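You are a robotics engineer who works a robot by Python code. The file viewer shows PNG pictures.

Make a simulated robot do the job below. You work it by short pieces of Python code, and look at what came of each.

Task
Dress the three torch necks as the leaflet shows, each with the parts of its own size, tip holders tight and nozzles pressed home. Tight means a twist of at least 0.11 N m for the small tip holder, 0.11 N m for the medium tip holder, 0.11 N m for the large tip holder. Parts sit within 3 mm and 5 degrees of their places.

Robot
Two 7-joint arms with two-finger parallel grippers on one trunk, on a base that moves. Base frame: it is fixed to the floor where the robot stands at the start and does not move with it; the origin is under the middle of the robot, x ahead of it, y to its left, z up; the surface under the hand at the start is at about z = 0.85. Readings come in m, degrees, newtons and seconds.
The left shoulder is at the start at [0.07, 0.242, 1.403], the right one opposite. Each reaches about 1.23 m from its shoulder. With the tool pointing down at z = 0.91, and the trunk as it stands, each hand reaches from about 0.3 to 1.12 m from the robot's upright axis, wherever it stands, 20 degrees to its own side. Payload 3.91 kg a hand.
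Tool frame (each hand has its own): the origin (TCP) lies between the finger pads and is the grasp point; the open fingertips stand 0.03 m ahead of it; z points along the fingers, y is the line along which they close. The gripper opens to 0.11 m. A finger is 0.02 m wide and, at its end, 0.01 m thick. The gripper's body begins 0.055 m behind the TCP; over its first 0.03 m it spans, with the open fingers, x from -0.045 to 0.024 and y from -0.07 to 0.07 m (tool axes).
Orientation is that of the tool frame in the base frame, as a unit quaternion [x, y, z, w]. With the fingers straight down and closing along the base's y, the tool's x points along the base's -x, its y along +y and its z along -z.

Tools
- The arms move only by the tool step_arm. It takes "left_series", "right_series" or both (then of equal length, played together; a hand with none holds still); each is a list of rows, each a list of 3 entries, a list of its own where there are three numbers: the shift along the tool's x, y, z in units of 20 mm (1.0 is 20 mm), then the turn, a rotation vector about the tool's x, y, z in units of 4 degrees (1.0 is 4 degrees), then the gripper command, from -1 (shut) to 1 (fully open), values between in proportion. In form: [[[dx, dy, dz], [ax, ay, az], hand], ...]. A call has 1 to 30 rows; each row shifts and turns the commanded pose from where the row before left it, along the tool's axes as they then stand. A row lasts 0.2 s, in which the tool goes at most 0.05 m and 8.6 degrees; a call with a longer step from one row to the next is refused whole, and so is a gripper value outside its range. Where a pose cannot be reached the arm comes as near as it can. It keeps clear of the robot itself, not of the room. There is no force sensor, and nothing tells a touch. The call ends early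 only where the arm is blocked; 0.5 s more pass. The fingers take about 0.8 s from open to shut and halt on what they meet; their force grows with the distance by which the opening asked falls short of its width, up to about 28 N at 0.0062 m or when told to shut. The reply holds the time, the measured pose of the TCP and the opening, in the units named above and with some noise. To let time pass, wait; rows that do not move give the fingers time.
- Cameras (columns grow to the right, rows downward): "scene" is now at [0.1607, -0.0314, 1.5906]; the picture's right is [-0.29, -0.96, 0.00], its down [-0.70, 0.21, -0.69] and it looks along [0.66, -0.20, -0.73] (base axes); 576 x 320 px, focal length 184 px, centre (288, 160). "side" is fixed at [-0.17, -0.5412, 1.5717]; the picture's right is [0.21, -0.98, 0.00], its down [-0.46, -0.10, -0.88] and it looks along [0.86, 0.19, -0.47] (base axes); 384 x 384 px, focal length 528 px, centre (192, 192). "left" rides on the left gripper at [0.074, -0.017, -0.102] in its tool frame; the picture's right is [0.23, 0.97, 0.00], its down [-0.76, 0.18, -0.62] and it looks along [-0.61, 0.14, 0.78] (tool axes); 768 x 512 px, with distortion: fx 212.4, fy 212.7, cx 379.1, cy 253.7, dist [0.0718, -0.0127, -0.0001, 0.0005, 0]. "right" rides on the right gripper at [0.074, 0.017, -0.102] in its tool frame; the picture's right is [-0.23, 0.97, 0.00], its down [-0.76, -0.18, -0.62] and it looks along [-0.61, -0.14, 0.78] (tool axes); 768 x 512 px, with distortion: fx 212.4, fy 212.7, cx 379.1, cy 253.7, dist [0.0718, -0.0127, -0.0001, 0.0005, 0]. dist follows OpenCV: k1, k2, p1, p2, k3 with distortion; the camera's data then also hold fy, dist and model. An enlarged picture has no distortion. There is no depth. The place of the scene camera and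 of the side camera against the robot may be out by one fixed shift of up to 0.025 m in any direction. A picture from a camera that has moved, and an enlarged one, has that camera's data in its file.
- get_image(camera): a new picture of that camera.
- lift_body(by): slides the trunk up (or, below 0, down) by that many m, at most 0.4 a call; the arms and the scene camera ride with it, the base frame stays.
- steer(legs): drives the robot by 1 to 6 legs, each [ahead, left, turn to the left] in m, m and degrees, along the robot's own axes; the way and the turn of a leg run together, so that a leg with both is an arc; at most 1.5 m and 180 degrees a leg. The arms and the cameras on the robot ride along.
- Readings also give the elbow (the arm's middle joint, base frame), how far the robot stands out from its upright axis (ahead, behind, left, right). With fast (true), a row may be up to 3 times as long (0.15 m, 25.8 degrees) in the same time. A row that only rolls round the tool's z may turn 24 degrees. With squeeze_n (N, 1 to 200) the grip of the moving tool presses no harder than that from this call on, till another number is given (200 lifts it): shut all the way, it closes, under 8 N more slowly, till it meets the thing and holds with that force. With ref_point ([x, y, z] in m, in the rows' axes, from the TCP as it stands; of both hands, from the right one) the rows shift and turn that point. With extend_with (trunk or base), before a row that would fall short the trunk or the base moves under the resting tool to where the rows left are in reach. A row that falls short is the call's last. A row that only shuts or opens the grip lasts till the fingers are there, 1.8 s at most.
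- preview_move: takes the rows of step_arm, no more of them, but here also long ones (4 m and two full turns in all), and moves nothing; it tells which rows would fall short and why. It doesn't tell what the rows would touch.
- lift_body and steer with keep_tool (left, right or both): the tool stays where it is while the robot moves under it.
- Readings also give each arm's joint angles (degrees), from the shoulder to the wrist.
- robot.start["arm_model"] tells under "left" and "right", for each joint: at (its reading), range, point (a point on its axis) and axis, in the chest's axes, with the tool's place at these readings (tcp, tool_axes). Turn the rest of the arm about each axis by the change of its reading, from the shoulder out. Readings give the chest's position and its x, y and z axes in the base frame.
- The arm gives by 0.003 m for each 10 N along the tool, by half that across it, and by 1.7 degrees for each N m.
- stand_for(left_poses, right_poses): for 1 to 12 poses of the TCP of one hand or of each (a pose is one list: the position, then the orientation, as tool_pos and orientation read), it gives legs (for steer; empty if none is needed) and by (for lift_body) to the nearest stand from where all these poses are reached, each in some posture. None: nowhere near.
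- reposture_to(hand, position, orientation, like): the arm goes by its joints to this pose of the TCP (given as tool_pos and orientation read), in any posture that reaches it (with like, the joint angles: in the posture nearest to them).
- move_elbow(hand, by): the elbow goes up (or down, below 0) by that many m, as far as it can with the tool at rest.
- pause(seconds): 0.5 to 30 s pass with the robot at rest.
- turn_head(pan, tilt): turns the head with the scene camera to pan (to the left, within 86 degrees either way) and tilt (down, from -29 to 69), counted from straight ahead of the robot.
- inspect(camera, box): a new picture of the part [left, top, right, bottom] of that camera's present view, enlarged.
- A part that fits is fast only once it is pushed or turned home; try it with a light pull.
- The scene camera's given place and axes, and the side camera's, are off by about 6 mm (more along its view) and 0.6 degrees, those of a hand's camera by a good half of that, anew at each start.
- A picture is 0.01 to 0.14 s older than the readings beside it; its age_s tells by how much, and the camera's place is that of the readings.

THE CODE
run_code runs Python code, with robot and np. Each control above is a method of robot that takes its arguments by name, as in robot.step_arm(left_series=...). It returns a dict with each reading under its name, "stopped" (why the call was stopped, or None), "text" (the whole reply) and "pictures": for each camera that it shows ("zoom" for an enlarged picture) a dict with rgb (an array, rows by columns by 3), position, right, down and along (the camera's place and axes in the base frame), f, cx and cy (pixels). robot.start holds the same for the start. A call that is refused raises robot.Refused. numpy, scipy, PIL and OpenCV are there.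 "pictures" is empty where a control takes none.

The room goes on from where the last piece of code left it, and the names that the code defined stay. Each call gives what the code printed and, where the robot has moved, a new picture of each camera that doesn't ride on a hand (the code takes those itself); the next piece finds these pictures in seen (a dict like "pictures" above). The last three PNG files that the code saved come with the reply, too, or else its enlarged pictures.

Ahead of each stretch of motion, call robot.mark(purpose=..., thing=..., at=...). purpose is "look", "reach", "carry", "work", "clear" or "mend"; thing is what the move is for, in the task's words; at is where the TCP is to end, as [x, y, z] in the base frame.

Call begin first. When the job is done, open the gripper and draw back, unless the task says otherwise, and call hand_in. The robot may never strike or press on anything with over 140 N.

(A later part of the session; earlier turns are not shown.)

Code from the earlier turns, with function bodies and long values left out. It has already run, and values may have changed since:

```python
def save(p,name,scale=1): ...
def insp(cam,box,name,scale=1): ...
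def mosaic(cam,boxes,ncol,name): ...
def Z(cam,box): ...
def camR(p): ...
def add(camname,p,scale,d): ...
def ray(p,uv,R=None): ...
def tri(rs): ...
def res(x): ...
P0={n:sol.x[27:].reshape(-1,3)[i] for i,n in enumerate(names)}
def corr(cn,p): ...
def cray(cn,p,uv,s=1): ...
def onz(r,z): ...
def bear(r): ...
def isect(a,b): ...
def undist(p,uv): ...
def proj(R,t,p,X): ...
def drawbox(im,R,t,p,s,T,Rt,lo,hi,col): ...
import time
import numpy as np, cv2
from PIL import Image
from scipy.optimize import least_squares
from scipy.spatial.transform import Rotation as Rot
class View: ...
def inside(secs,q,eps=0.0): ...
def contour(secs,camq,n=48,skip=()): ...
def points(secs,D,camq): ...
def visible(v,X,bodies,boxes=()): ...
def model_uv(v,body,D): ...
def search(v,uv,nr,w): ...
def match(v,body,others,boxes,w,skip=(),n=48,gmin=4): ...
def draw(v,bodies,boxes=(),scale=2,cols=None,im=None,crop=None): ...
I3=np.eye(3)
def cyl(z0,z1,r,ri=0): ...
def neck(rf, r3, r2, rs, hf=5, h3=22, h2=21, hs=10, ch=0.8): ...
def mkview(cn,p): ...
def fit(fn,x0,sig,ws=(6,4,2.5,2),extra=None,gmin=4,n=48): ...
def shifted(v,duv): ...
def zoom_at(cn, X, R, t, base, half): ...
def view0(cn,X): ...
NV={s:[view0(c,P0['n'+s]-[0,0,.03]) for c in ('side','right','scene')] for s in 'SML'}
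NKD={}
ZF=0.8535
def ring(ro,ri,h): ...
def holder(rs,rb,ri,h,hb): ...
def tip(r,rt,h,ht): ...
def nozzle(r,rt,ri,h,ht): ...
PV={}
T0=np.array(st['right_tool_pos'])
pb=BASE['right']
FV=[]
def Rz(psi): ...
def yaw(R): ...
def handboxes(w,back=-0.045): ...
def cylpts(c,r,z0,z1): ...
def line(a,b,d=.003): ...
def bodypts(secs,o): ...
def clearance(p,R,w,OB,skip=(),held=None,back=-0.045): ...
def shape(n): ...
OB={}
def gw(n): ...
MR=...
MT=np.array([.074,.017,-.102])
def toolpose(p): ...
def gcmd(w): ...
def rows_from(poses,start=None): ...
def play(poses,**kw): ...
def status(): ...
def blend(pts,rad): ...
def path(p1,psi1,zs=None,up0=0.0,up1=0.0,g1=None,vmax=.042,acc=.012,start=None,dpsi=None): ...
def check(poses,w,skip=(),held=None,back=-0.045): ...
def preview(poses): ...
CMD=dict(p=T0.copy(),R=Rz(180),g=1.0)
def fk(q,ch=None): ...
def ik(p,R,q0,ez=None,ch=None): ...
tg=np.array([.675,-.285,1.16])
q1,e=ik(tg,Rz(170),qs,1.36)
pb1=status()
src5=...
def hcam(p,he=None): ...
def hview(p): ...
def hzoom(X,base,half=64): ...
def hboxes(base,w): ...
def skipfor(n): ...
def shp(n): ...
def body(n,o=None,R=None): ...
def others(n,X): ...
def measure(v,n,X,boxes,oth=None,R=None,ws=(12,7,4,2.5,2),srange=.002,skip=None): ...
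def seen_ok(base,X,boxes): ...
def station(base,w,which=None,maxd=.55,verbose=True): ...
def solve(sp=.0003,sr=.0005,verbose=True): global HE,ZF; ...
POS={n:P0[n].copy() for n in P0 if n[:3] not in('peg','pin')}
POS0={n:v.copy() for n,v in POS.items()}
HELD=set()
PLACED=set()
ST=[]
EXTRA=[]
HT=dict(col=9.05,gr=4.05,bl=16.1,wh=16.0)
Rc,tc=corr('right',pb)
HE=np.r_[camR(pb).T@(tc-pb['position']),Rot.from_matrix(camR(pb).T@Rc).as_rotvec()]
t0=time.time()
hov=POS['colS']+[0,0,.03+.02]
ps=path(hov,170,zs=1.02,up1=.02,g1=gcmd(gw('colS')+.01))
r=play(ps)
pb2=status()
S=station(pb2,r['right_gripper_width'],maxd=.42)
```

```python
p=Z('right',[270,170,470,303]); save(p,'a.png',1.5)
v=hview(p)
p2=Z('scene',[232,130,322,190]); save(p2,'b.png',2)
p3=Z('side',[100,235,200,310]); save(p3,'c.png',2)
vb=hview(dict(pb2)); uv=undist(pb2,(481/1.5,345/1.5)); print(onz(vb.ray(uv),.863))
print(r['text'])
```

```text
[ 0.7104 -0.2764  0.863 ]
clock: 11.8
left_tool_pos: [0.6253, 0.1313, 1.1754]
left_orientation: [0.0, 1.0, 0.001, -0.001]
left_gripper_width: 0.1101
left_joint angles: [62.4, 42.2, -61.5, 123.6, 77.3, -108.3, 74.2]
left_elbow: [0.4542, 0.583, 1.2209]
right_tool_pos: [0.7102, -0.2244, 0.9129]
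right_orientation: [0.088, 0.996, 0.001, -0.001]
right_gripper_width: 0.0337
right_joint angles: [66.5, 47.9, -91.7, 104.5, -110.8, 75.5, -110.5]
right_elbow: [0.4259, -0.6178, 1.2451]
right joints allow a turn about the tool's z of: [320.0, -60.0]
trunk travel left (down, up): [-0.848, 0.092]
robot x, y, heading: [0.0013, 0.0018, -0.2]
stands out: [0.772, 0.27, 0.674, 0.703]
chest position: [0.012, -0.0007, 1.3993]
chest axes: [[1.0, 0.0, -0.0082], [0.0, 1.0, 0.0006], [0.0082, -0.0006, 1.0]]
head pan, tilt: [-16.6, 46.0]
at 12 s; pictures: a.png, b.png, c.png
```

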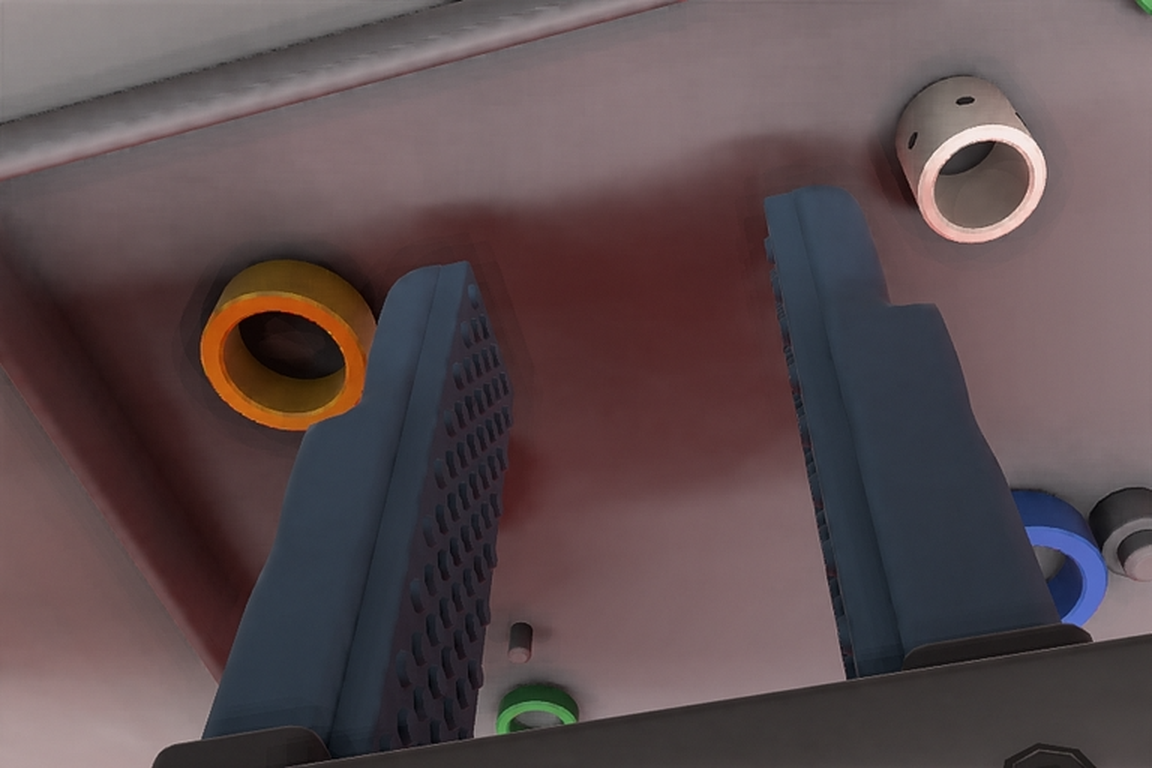

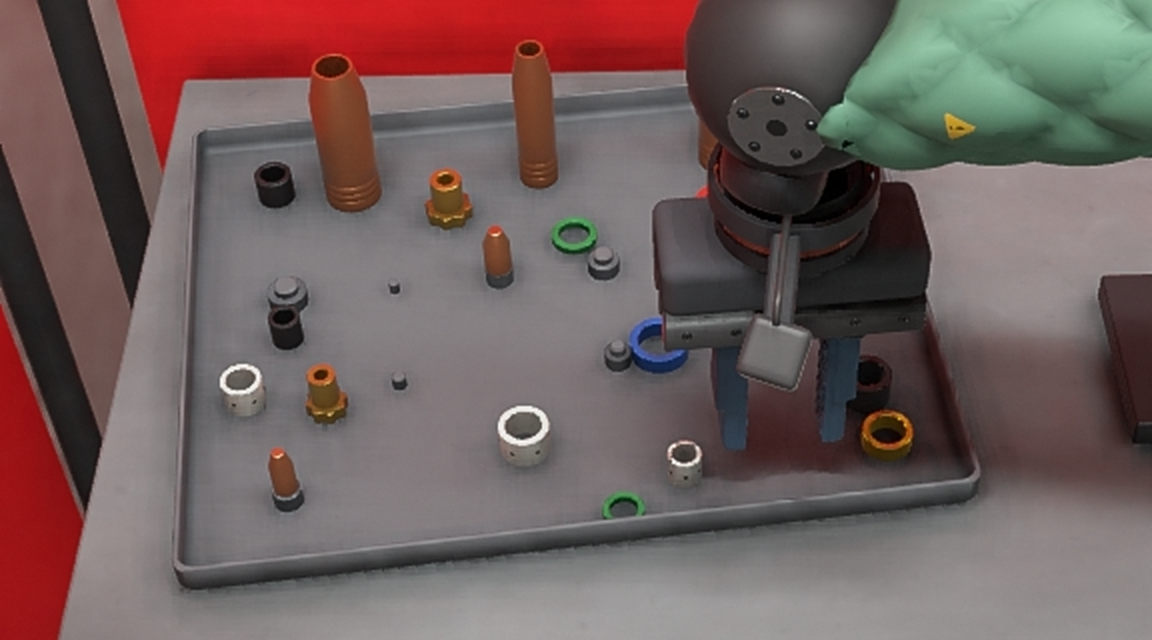

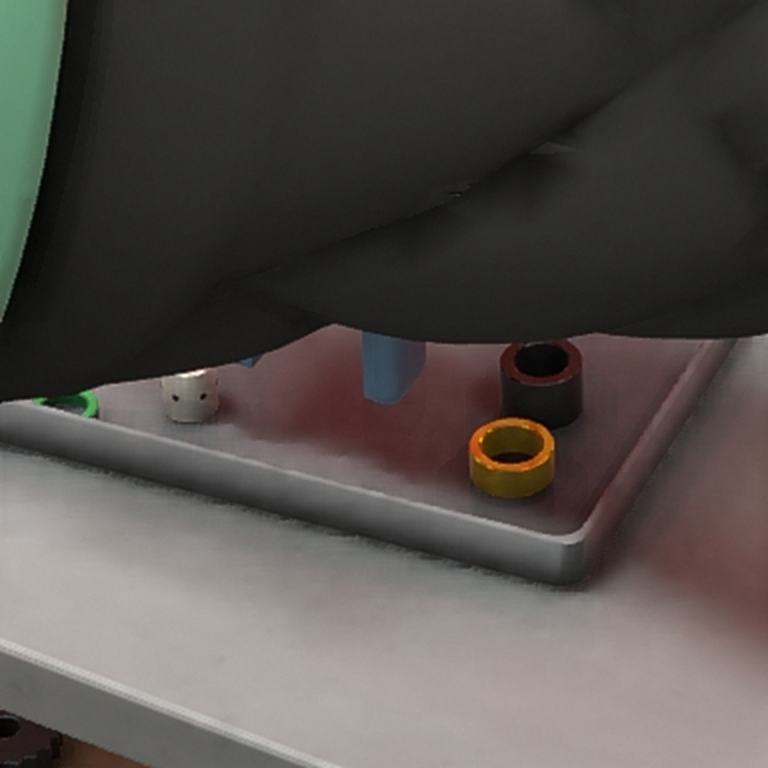

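```python
for D_ in (POS,POS0,P0): D_['colS']=np.array([.7104,-.2764,.8632])
for S_ in ST: S_['obs'].pop('colS',None)
ST.pop(); S=station(pb2,.0337,maxd=.42); solve()
T2,R2=toolpose(pb2)
FV2=[zoom_at('right',T2+R2@np.array([0,0,.022]),camR(pb2),pb2['position'],pb2,64)]
FING=[(FV[0],.11,1),(FV[1],.11,-1),(FV2[0],.0337,1),(FV2[0],.0337,-1)]
def fview(p,he): 
    return View(p,MR@Rot.from_rotvec(he[3:]).as_matrix(),MT+MR@he[:3])
ims=[]
for p,w,sg in FING:
    v=fview(p,HE); im=cv2.resize(v.rgb,None,fx=3,fy=3,interpolation=cv2.INTER_CUBIC); im=(255*(im/255)**.6).astype('uint8')
    y=sg*w/2
    for a,b in [((.01,y,.03),(-.01,y,.03)),((.01,y,.03),(.01,y,0)),((-.01,y,.03),(-.01,y,0)),((.01,y,.03),(.01,y+sg*.01,.03))]:
        for q in (v.proj(line(a,b,.001))+.5)*3-.5: cv2.circle(im,tuple(np.round(q).astype(int)),2,(255,255,0),-1)
    c=(v.proj([0,y,.027])[0]*3).astype(int); ims.append(np.pad(im,((400,400),(400,400),(0,0)))[c[1]+50:c[1]+750,c[0]+200:c[0]+600])
Image.fromarray(np.hstack(ims)).save('a.png')
```

```text
blS [-0.4 -0.3  0.4] {'n': 144, 'med': 0.27, 'inl': 0.83, 'dr': np.float64(-0.6)} 
  colS [ 0.2  0.3 -0.2] {'n': 58, 'med': 0.54, 'inl': 0.64, 'dr': np.float64(0.1)} BAD
  grM [ 0.2  0.2 -0.4] {'n': 133, 'med': 0.47, 'inl': 0.77, 'dr': np.float64(0.5)} 
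  whL [ 0.1  0.1 -0. ] {'n': 155, 'med': 0.16, 'inl': 0.99, 'dr': np.float64(0.1)} 
  whS [ 0.4  0.1 -0.5] {'n': 158, 'med': 0.24, 'inl': 0.99, 'dr': np.float64(0.7)} 
HE [-3.13 -0.01  1.56 -0.55  7.94 -2.16] +- [1.15 0.99 1.09 1.85 1.99 2.71] ZF 0.8540 +- 0.0009 [ 0.     -0.0001] rms 0.20 last e [-0.07 -0.05 -0.02 -0.04  0.05 -0.  ]
at 12 s; pictures: a.png
```

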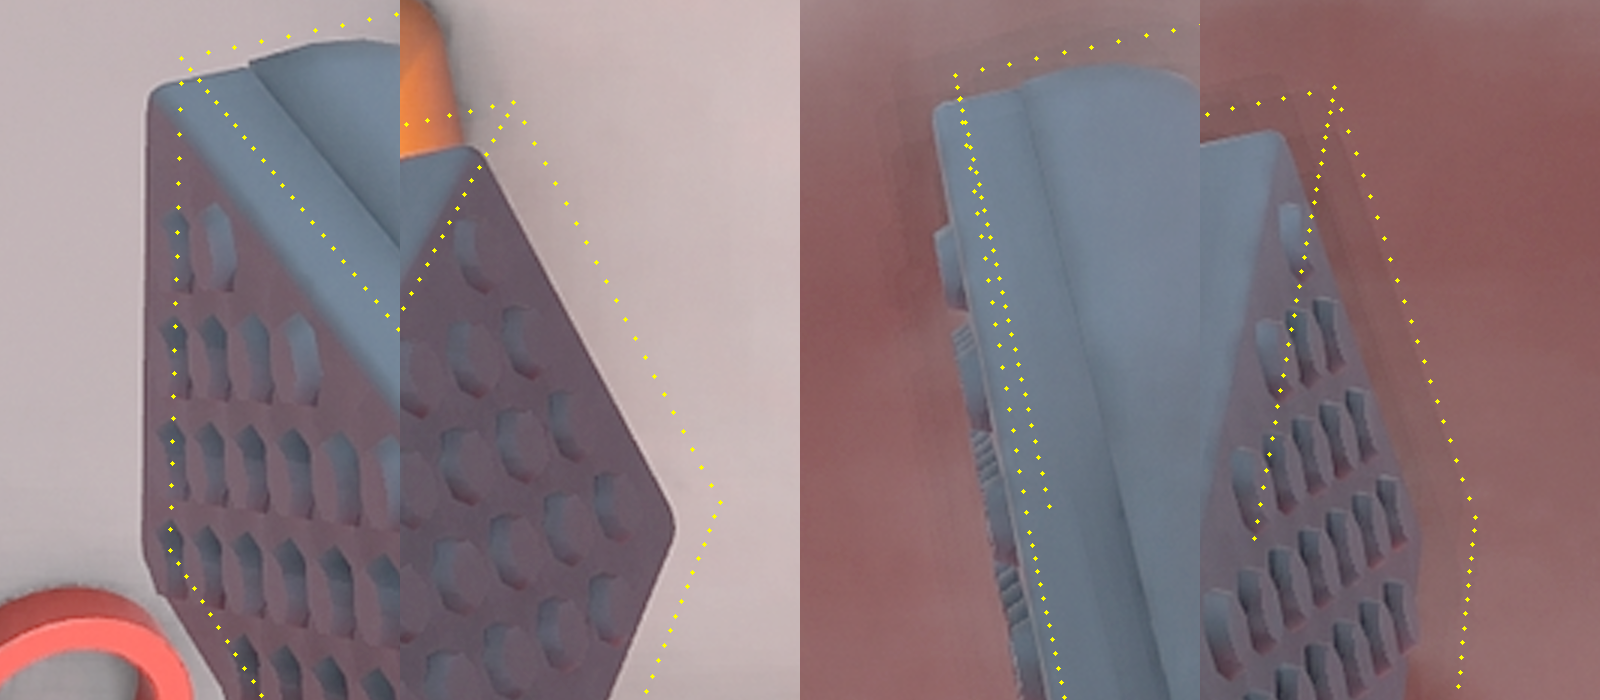

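```python
FC=[]
pk=[[(1,(149,89)),(-1,(141,556))],[(1,(80,143)),(-1,(278,526))],[(1,(131,104))],[(1,(81,128))]]
for (p,w,sg),L in zip(FING,pk):
    v=fview(p,HE); c=(v.proj([0,sg*w/2,.027])[0]*3).astype(int)
    for sx,(u,vv) in L:
        uv=(np.array([u+c[0]+200-400,vv+c[1]+50-400])+.5)/3-.5; FC.append((w,sg,sx,(uv-v.c)/v.f))
def finger_res(he,ret=False):
    R=MR@Rot.from_rotvec(he[3:]).as_matrix(); t=MT+MR@he[:3]
    def f(a):
        X=np.array([[sx*(.01+a[1]),sg*(w/2+a[0]),.03+a[2]] for w,sg,sx,_ in FC]); q=(X-t)@R
        return np.r_[((q[:,:2]/q[:,2:]-np.array([c[3] for c in FC]))/.0008).ravel(),a/[.0007,.0003,.0005]]
    r0=f(np.zeros(3)); J=np.array([(f(e*1e-4)-r0)/1e-4 for e in np.eye(3)]).T; a=-np.linalg.lstsq(J,r0,rcond=None)[0]
    return (a,f(a)) if ret else r0+J@a
EXTRA=[finger_res]; E=solve(); print(finger_res(HE,True)); print(E*1e3)
v=hzoom(POS['colS'],pb2); bx=hboxes(pb2,.0337); Y,info=measure(v,'colS',POS['colS'],bx,srange=.0005); print(Y,info)
Image.fromarray(draw(v,[body('colS',Y)],bx,scale=1.5)).save('a.png')
for n in POS: print(n,POS[n])
```

```text
HE [-1.4  -0.63  0.43  0.79  5.19  1.89] +- [0.21 0.36 0.49 1.37 1.25 0.93] ZF 0.8543 +- 0.0007 [0.0001 0.0001] rms 0.29 last e [-0.   -0.15 -0.08 -0.11  0.06 -0.05]
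(array([ 0.0007, -0.0003,  0.0001]), array([-0.5192, -0.6299,  0.2476,  0.5792, -1.1694, -0.0196,  0.2587, -0.661 ,  0.35  ,  0.623 ,  0.8746, -0.0877,  1.0587, -1.132 ,  0.1257]))
[[-0.3177  0.1815  0.1093  0.4789  0.1187  0.0137]
 [ 0.3595 -0.2311 -0.0604 -0.4005 -0.1257  0.1038]
 [-0.0024 -0.1494 -0.0786 -0.108   0.0566 -0.0455]]
[ 0.7115 -0.277   0.8631] {'n': 117, 'med': 0.21, 'inl': 0.98, 'dr': np.float64(0.8)}
blL [ 0.7425 -0.2782  0.8703]
blM [ 0.9671 -0.024   0.8704]
blS [ 0.8613 -0.0137  0.8704]
colL [ 0.8814 -0.2512  0.8633]
colM [ 0.799  -0.1898  0.8633]
colS [ 0.7104 -0.2764  0.8633]
grL [ 0.8898 -0.1705  0.8583]
grM [ 0.7064 -0.1459  0.8583]
grS [ 0.8033 -0.2815  0.8583]
hoL [ 0.928  -0.1109  0.878 ]
hoM [ 0.8096 -0.025   0.8793]
hoS [ 0.9325 -0.3076  0.8792]
nL [ 0.6643 -0.6302  0.9648]
nM [ 0.6891 -0.5387  0.9649]
nS [ 0.714  -0.447   0.9649]
noL [ 0.959  -0.0647  0.9405]
noM [ 0.9265 -0.2624  0.9422]
noS [ 0.9429 -0.1642  0.9411]
tiL [ 0.8721 -0.1262  0.888 ]
tiM [0.7602 0.002  0.8883]
tiS [ 0.8474 -0.2853  0.8885]
whL [ 0.7586 -0.1114  0.8702]
whM [0.8261 0.0127 0.8703]
whS [ 0.7201 -0.1792  0.8702]
at 12 s; pictures: a.png
```

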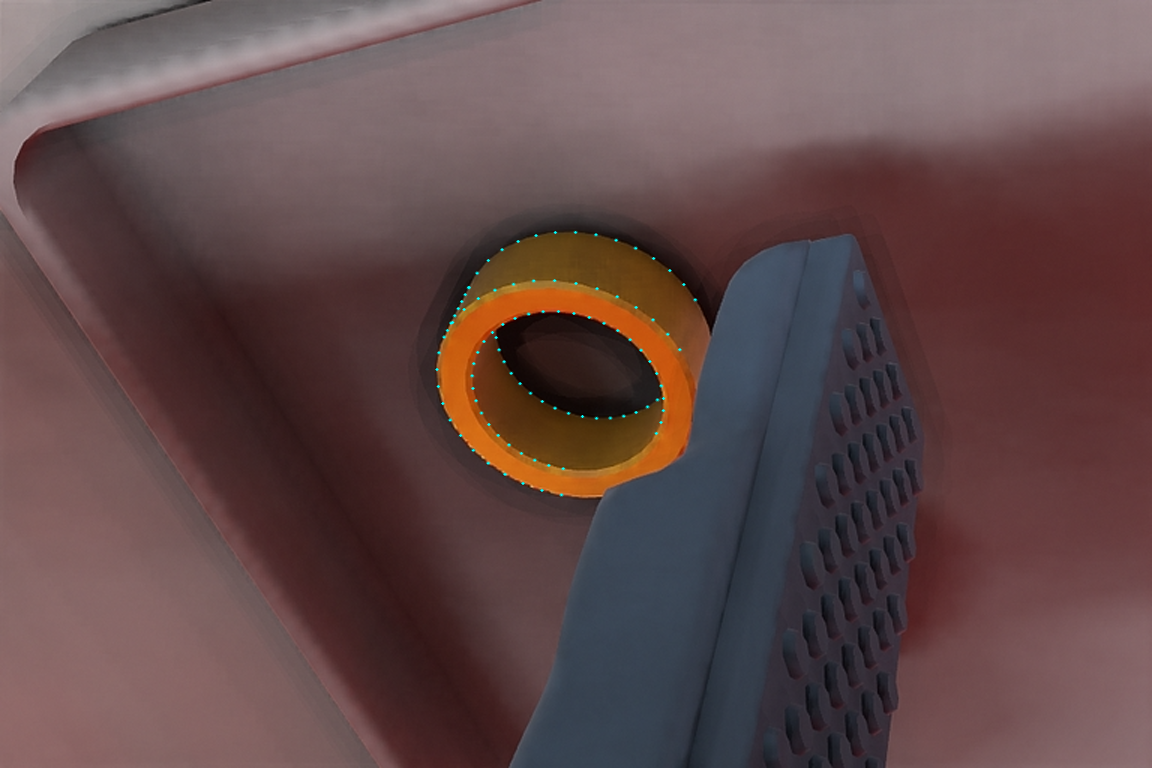

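```python
for D_ in (POS,POS0,P0): D_['colS']=Y.copy()
for n in ['grL','hoL','noL','noS','tiL']:
    for D_ in (POS,POS0,P0): D_[n]=D_[n]+[0,.0018,.0008]
for k in OB:
    if k[:3] in('peg','pin','soc','wal'): OB[k]=OB[k]+[0,.0018,.0006]
def refresh():
    for n in POS:
        if n in HELD: OB.pop(n,None)
        else: OB[n]=bodypts(shp(n),POS[n])
refresh()
gp=POS['colS']+[0,0,.03-.0072]
robot.mark(purpose='reach',thing='yellow collar of the small neck',at=[float(x) for x in gp])
ps=path(gp,170,zs=CMD['p'][2]+.001,up1=.016,acc=.008)
print(len(ps),check(ps,None,skip=('colS',)),check(ps,None))
r=play(ps); b=status()
def local(n,b,w,X=None,show='a.png',**kw):
    X=POS[n] if X is None else X; hh=-shp(n)[0][0]*1e-3
    v=hzoom(X-[0,0,hh/2],b); bx=hboxes(b,w); Y,info=measure(v,n,X,bx,**kw); T,R=toolpose(b)
    print(n,'at',Y,'moved',np.round((Y-X)*1e3,2),'in tool',np.round((Y-T)@R*1e3,2),info)
    if show: Image.fromarray(draw(v,[body(n,Y,kw.get('R'))],bx,scale=1.25)).save(show)
    return Y,v
Y,v=local('colS',b,r['right_gripper_width'])
```

```text
6 (np.float64(0.0053), 'wall', 2, 4) (np.float64(0.0051), 'colS', 0, 4)
t=13.3 cmd [ 0.7115 -0.277   0.8859] psi 170.0 | read-cmd [-0.   -0.59  0.68] cam-cmd [-0.62 -1.31 -0.68] rot [ 0.05  0.2  -0.18] w 0.0337
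   joints [64.7, 51.4, -91.9, 102.6, -111.1, 72.5, -115.3] elbow [0.3986, -0.6403, 1.2418] chest [0.0119, -0.0009, 1.3994]
colS at [ 0.7108 -0.279   0.8623] moved [-0.73 -1.94 -0.83] in tool [-0.08 -0.65 22.94] {'n': 154, 'med': 0.2, 'inl': 0.99, 'dr': np.float64(0.7)}
at 13 s; pictures: scene, side, a.png
```

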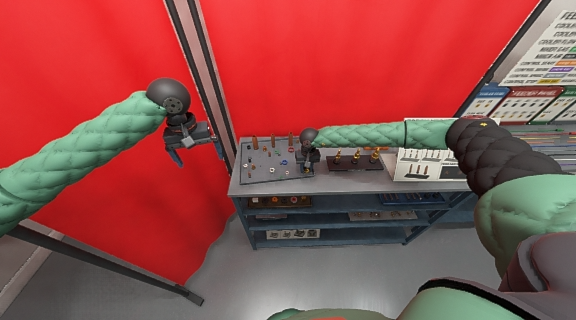

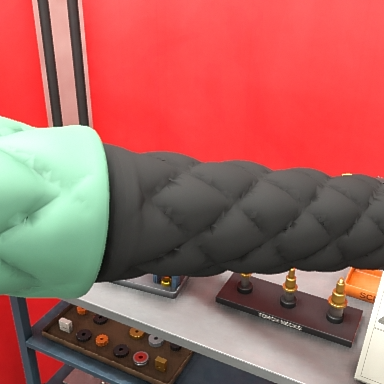

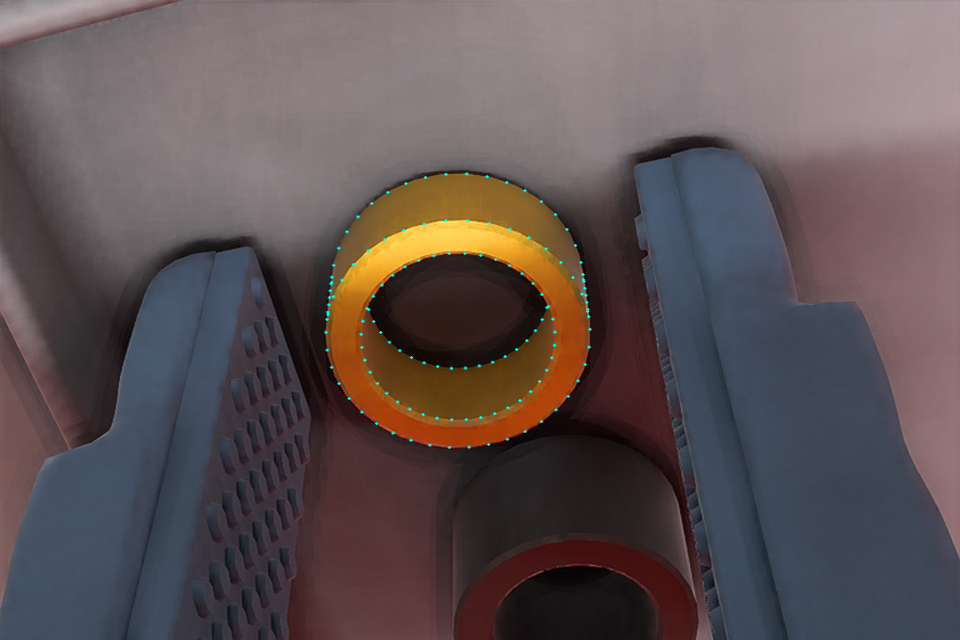

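```python
def close(n,force):
    r=play([(CMD['p'],CMD['R'],-1.0)],squeeze_n=force); HELD.add(n); refresh()
    print('closed: w',r['right_gripper_width'],'expected',round(gw(n),4),'t',r['clock']); return r
r=close('colS',12)
b=robot.get_image(camera='right')['pictures']['right']; T,R=toolpose(b)
Y,v=local('colS',b,r['right_gripper_width'],X=T+R@[0,0,.0229],show='b.png')
INH=(Y-T)@R
assert .02<r['right_gripper_width']<.026
tgt=POS['nS']+[0,0,.006+.009+INH[2]]
robot.mark(purpose='carry',thing='yellow collar onto the small neck',at=[float(x) for x in POS['nS']+[0,0,-.0535+.009+INH[2]]])
ps=path(tgt,130,zs=tgt[2]+.012,up0=.02,up1=.002)
print(len(ps),check(ps,.024,held=(.012,.032)))
r=play(ps); b=status(); T,R=toolpose(b)
Y,v=local('colS',b,r['right_gripper_width'],X=T+R@INH,show=None,oth=[])
Yn,vn=local('nS',b,r['right_gripper_width'],oth=[body('colS',Y)],show=None)
Image.fromarray(draw(vn,[body('colS',Y),body('nS',Yn)],hboxes(b,r['right_gripper_width']),scale=1.5)).save('a.png')
```

```text
closed: w 0.0219 expected 0.0238 t 14.8
colS at [ 0.7125 -0.2766  0.8645] moved [-0.09 -0.04  0.14] in tool [ 0.08 -0.06 22.76] {'n': 118, 'med': 0.15, 'inl': 0.98, 'dr': np.float64(-0.2)}
10 (np.float64(0.0058), 'nS', 7, 9)
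t=18.0 cmd [ 0.714  -0.447   1.0026] psi 130.0 | read-cmd [-0.66 -0.34  1.29] cam-cmd [ 0.58 -1.32 -0.17] rot [ 0.08  0.28 -0.17] w 0.0219
   joints [69.4, 66.6, -86.1, 104.6, -102.0, 77.4, -90.8] elbow [0.3043, -0.7225, 1.3156] chest [0.0121, -0.0026, 1.3991]
colS at [ 0.7143 -0.4483  0.9795] moved [ 0.01 -0.08 -0.23] in tool [ 0.01 -0.1  22.99] {'n': 117, 'med': 0.3, 'inl': 0.94, 'dr': np.float64(0.2)}
nS at [ 0.7142 -0.4471  0.9665] moved [ 0.22 -0.18  1.66] in tool [ 0.95  0.56 35.93] {'n': 217, 'med': 0.52, 'inl': 0.78, 'dr': np.float64(-1.3)}
at 18 s; pictures: scene, side, b.png, a.png
```

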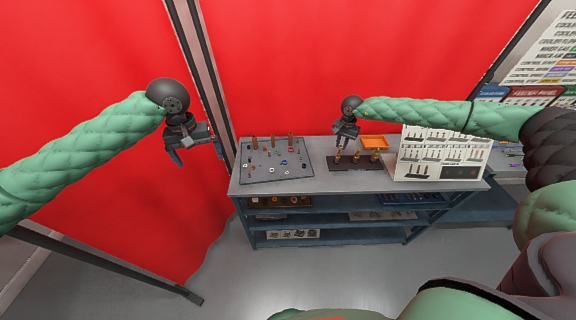

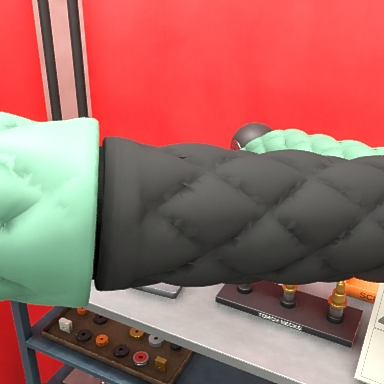

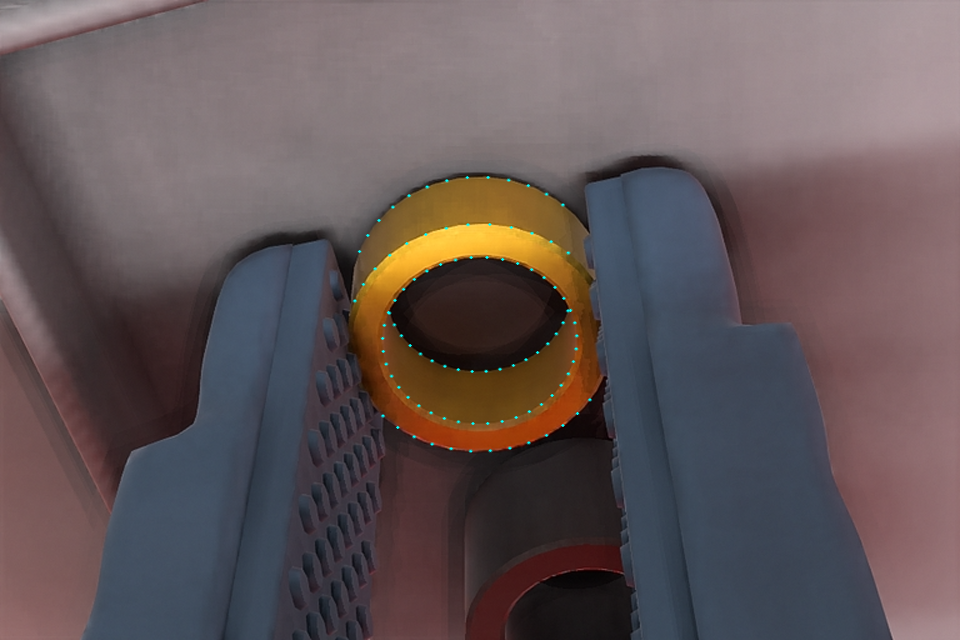

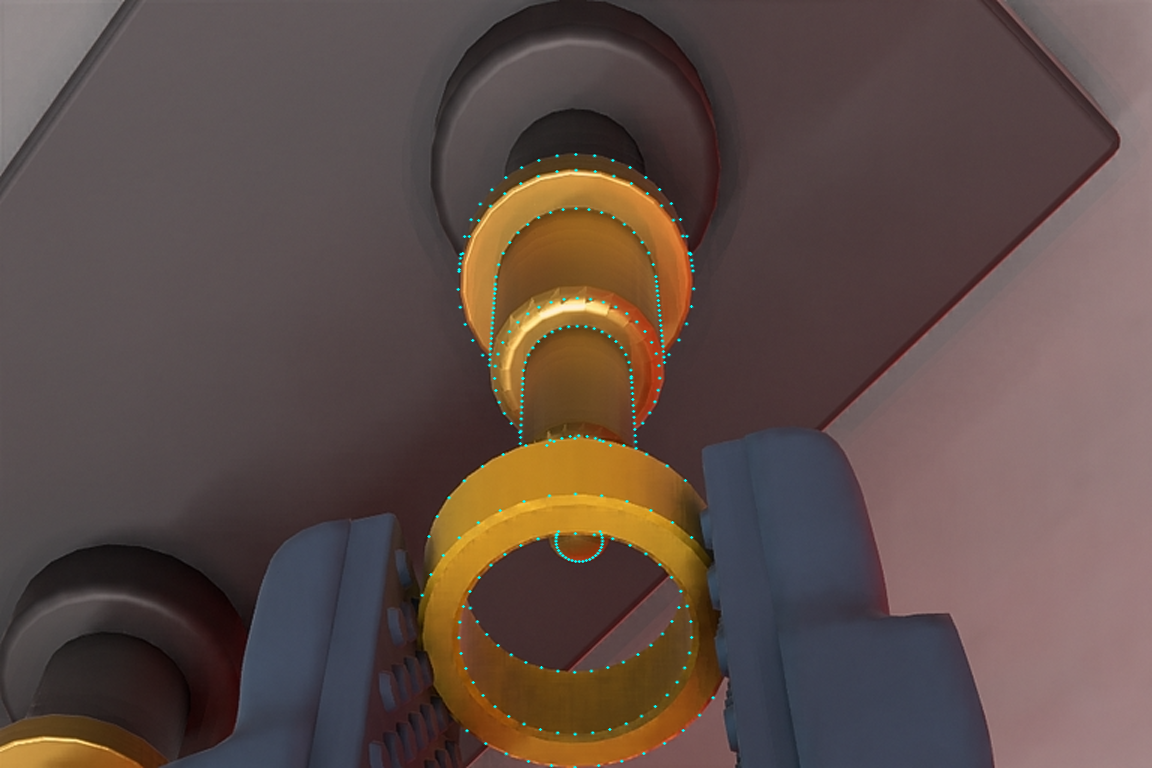

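```python
b3=b
vM=hzoom(POS['nM']-[0,0,.03],b,70); vL=hzoom(POS['nL']-[0,0,.03],b,75)
Image.fromarray(draw(vM,[body('nM')],hboxes(b,.0219),scale=1.5)).save('a.png')
Image.fromarray(draw(vL,[body('nL')],hboxes(b,.0219),scale=1.5)).save('b.png')
vS=hzoom(POS['nS']-[0,0,.028],b,40); save(vS.p,'c.png',1.5)
```

```text
at 18 s; pictures: a.png, b.png, c.png
```

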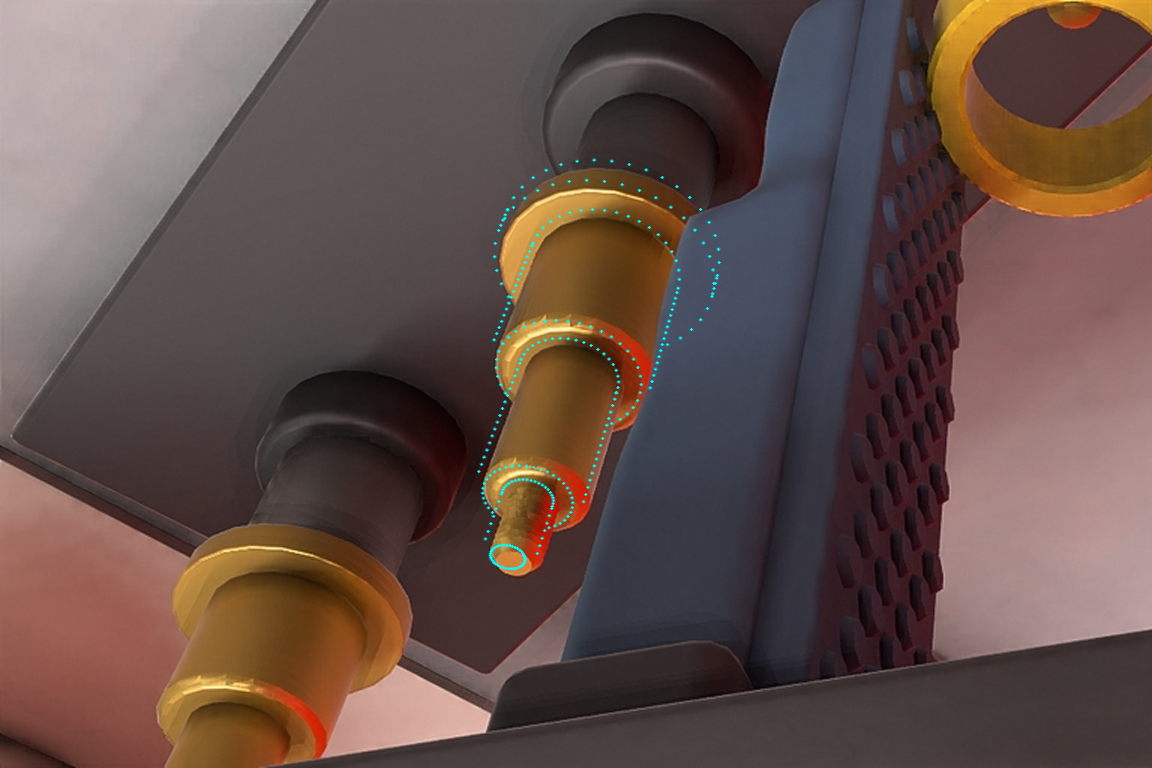

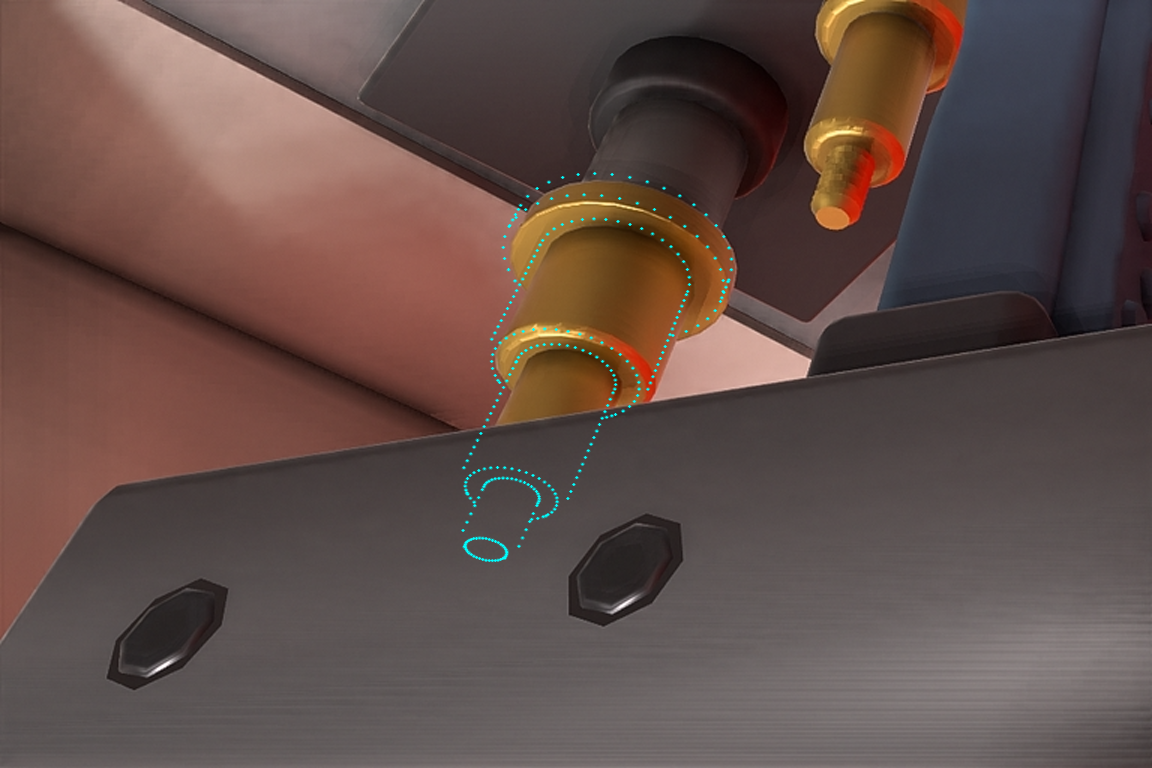

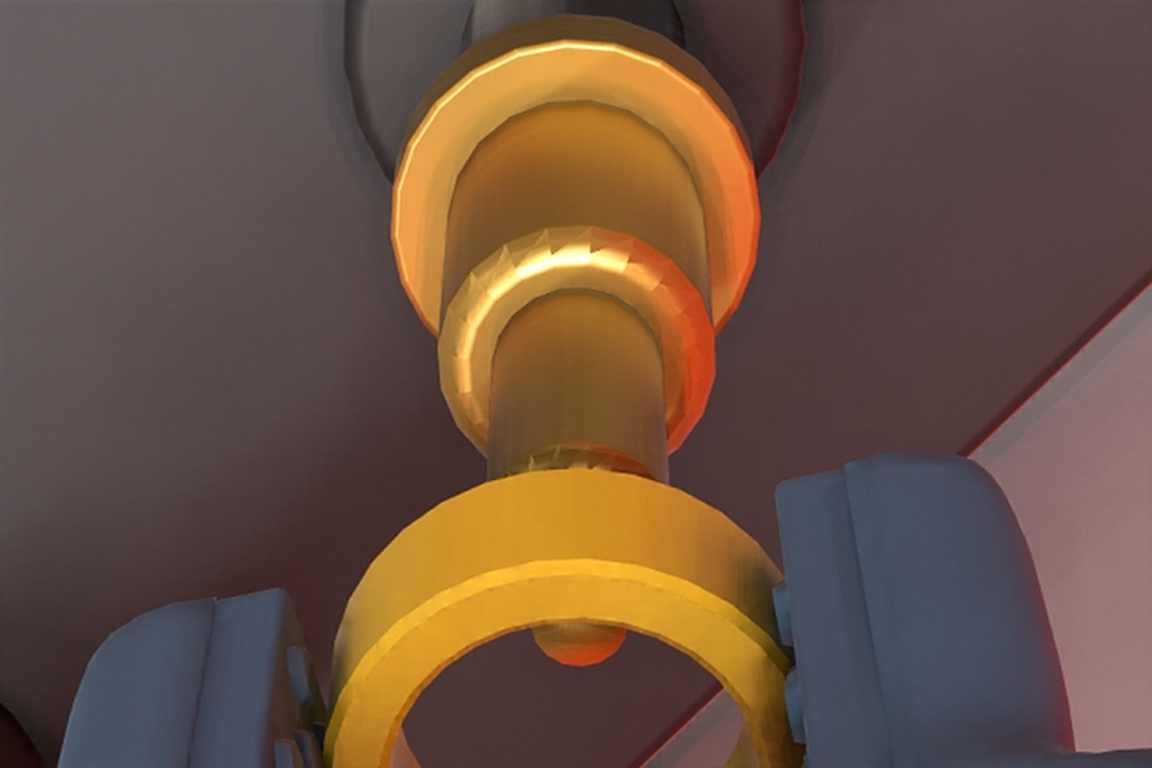

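```python
def contour(secs,camq,n=48,skip=()):
    D=[]; th=np.linspace(0,2*np.pi,n,endpoint=False); sl=[(b-a)/(z1-z0) for z0,z1,a,b,ri in secs]
    for i,(z0,z1,a,b,ri) in enumerate(secs):
        for k in (0,1,2,3):
            if (i,k) in skip or (k>1 and ri==0): continue
            if k==0 and i>0 and abs(secs[i-1][1]-z0)<1e-6 and abs(secs[i-1][3]-a)<1e-6 and abs(sl[i]-sl[i-1])<.5: continue
            if k==1 and i+1<len(secs) and abs(secs[i+1][0]-z1)<1e-6 and abs(secs[i+1][2]-b)<1e-6: continue
            if k==1 and sl[i]<-.5 and i+1<len(secs): continue
            if (k==2 and i>0) or (k==3 and i<len(secs)-1): continue
            D+=[(i,k,t) for t in th]
        m=max(1,int((z1-z0)/1.2))
        for k in (4,5):
            if (i,k) not in skip and sl[i]>-.5: D+=[(i,k,(j+.5)/m) for j in range(m)]
    return np.array(D)
def visible(v,X,bodies,boxes=()):
    d=v.t-X; L=np.linalg.norm(d,axis=1); d=d/L[:,None]
    s=np.r_[np.arange(0.4,12,0.4),np.arange(12,110,1.0)]*1e-3
    Q=X[:,None]+d[:,None]*s[None,:,None]; m=np.ones(len(X),bool)
    for secs,o,R in bodies: m&=~inside(secs,(Q-o)@R*1e3,0.05).any(1)
    for T,R,lo,hi in boxes:
        a=(X-T)@R; e=d@R; e=np.where(np.abs(e)<1e-9,1e-9,e); t0=(lo-a)/e; t1=(hi-a)/e
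        tn=np.minimum(t0,t1).max(1); tf=np.maximum(t0,t1).min(1); m&=~((tn<tf)&(tf>0)&(tn<L))
    return m
def fused(b,cmd=None):
    """shift that takes the picture's noisy camera place to the fused one"""
    T,R=toolpose(b); cmd=CMD['p'] if cmd is None else cmd
    return (cmd-T)
def hcam(p,he=None):
    he=HE if he is None else he; R=camR(p); return R@Rot.from_rotvec(he[3:]).as_matrix(),np.array(p['position'])+R@he[:3]
def snap():
    b=dict(robot.get_image(camera='right')['pictures']['right']); b['raw']=np.array(b['position']); b['position']=b['raw']+fused(b); return b
def hzoom(X,base,half=64):
    R,t=hcam(base); p=dict(zoom_at('right',X,R,t,base,half)); p['position']=base['position']; return hview(p)
def status():
    r=CMD['r']; b=snap(); T,R=toolpose(b)
    print('t=%.1f'%r['clock'],'cmd',CMD['p'],'psi %.1f'%yaw(CMD['R']),'| read',np.round((np.array(r['right_tool_pos'])-CMD['p'])*1e3,1),'cam',np.round((b['raw']-b['position'])*1e3,1),'rot',np.round(np.degrees(Rot.from_matrix(R@CMD['R'].T).as_rotvec()),2),'w',r['right_gripper_width'],'j',np.round(r['right_joint angles']).astype(int))
    return b
for S_,c in zip(ST,[None,tg,hov]):
    if c is not None: S_['base']['position']=np.array(S_['base']['position'])+fused(S_['base'],c)
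    else: S_['base']['position']=np.array(S_['base']['position'])+0.5*(T0-toolpose(S_['base'])[0])
b=snap(); bx=hboxes(b,.0219); T,R=toolpose(b); colb=body('colS',T+R@INH)
CV={'S':[hzoom(POS['nS']-[0,0,.028],b)],'M':[hzoom(POS['nM']-[0,0,.03],b,70)],'L':[hzoom(POS['nL']-[0,0,.03],b,75)]}
for s in 'SML': CV[s]+=[NV[s][0],hview(NV[s][1].p)]+([ST[1]['views']['n'+s][0]] if 'n'+s in ST[1]['views'] else [])
idx=[(s,i) for s in 'SML' for i in range(len(CV[s]))]
def nk(x,s):
    j='SML'.index(s); return neck(*x[5+4*j:9+4*j],*x[:5])
def fn(x):
    return [(shifted(CV[s][i],x[17+2*m:19+2*m]),(nk(x,s),POS['n'+s],I3),[colb] if i==0 else [],bx if i==0 else [],()) for m,(s,i) in enumerate(idx)]
x0=[5,22.3,22,9.6,1.2, 11.9,8.15,5.0,2.4, 14.8,10.1,6.2,3, 18.15,12.5,7.65,4]+[0]*(2*len(idx))
xs,_=fit(fn,x0,[.001]*17+[8]*(2*len(idx)),ws=(10,6,4))
x,info=fit(fn,xs,[.4]*5+[.3]*12+[3]*(2*len(idx)),ws=(3,2,2)); print(x[:17],info); print(np.round(x[17:],1))
ims=[]
for m,(v,bd,o,bxx,_) in enumerate(fn(x)):
    if idx[m][1]==0: ims.append(draw(v,[bd]+o,bxx,scale=1.6)[:720,350:900])
Image.fromarray(np.hstack(ims)).save('a.png'); xn=x
```

```text
[ 4.988  22.0459 21.7728 10.1684  1.0495 11.9296  8.2548  5.0369  2.4909 14.7994 10.2293  6.2322  2.9646 18.0948 12.4952  7.6135  3.906 ] {'n': 3417, 'med': 0.35, 'inl': 0.84}
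[ 1.6 -1.7  6.7 -0.9 -0.3  1.4  2.4 -0.4  8.6 -1.8 -0.2  1.5 -8.7  5.   2.8  0.7 -2.3  0.8 -0.2  1.4 -4.7  0.3]
at 18 s; pictures: a.png
```

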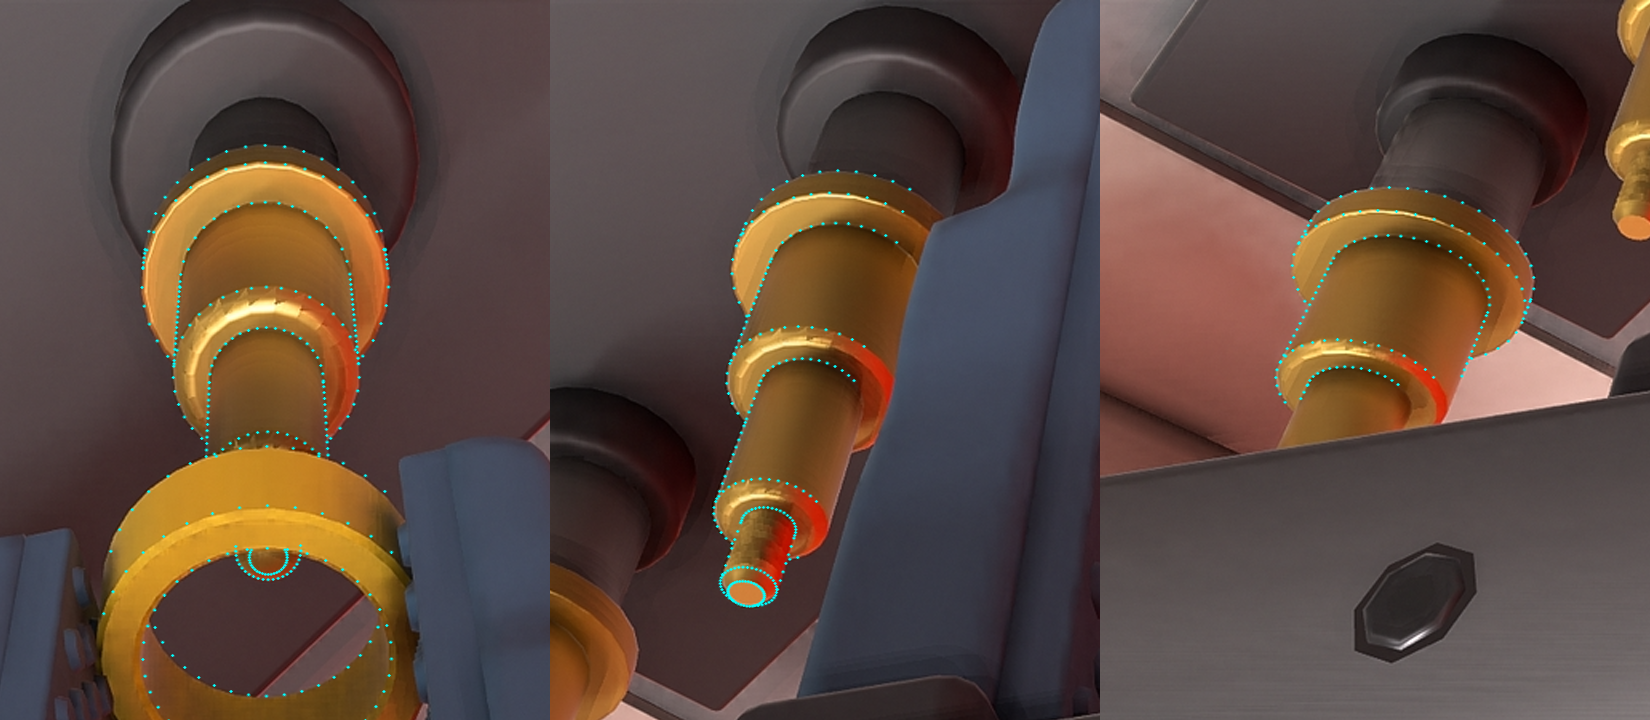

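```python
for s,rr in zip('SML',[(11.9,8.25,5.0,2.5),(14.8,10.23,6.23,3.0),(18.1,12.5,7.6,3.95)]): NKD[s]=np.array(list(rr)+[5,22,22,10,1.05])
def reobs(S_,n,v,**kw):
    p=dict(v.p); p['position']=S_['base']['position']; v=hview(p)
    Y,info=measure(v,n,POS[n],kw.pop('bx',[]),**kw); q=(Y-v.t)@v.R; S_['obs'][n]=q/np.linalg.norm(q); S_['views'][n]=(v,Y); print(n,np.round((Y-POS[n])*1e3,1),info)
for s in 'SML':
    reobs(ST[0],'n'+s,NV[s][1],ws=(5,3,2),oth=[])
    if 'n'+s in ST[1]['views']: reobs(ST[1],'n'+s,ST[1]['views']['n'+s][0],ws=(6,3,2),oth=[])
S=station(b,.0219,which=[n for n in POS if len(n)>2],maxd=.5)
for s in 'SML': reobs(S,'n'+s,CV[s][0],bx=bx,oth=[colb])
E=solve(sp=.0004,sr=.001); print(np.round(E*1e3,2))
for s in 'SML': print(POS['n'+s])
```

```text
nS [-0.1 -0.4  0.5] {'n': 371, 'med': 0.34, 'inl': 0.79, 'dr': np.float64(-0.5)}
nM [ 0.3 -0.7 -0.7] {'n': 398, 'med': 0.24, 'inl': 0.89, 'dr': np.float64(1.0)}
nM [-0.3 -0.1 -1.2] {'n': 392, 'med': 0.31, 'inl': 0.88, 'dr': np.float64(0.8)}
nL [ 0.2 -0.7 -0.4] {'n': 389, 'med': 0.31, 'inl': 0.88, 'dr': np.float64(0.7)}
nL [-0.4 -0.3 -1.2] {'n': 383, 'med': 0.29, 'inl': 0.86, 'dr': np.float64(0.9)}
  hoS [-1.6  0.2  1.2] {'n': 139, 'med': 0.34, 'inl': 0.92, 'dr': np.float64(-1.9)} 
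  tiS [-1.2 -0.1  1.2] {'n': 86, 'med': 0.51, 'inl': 0.79, 'dr': np.float64(-1.6)} 
nS [0.  0.4 0.3] {'n': 264, 'med': 0.28, 'inl': 0.9, 'dr': np.float64(-0.5)}
nM [ 0.4 -0.4 -0.7] {'n': 270, 'med': 0.37, 'inl': 0.84, 'dr': np.float64(0.8)}
nL [0.7 0.2 0.1] {'n': 162, 'med': 0.27, 'inl': 0.93, 'dr': np.float64(-0.3)}
HE [-1.26 -0.5   0.53  1.61  4.33  1.6 ] +- [0.24 0.36 0.48 1.36 1.43 0.92] ZF 0.8542 +- 0.0007 [0.0001 0.0002] rms 0.31 last e [-0.23 -0.1  -0.02  0.1   0.14 -1.24]
[[-0.12  0.33  0.17  0.95 -0.11  0.73]
 [ 0.27 -0.26  0.09 -0.54 -0.34  0.72]
 [ 0.22 -0.31 -0.29 -0.66  0.19 -0.08]
 [-0.23 -0.1  -0.02  0.1   0.14 -1.24]]
[ 0.7138 -0.4468  0.9647]
[ 0.689  -0.5385  0.9647]
[ 0.6643 -0.6303  0.9647]
at 18 s; pictures: 195_zoom.png, 196_zoom.png
```

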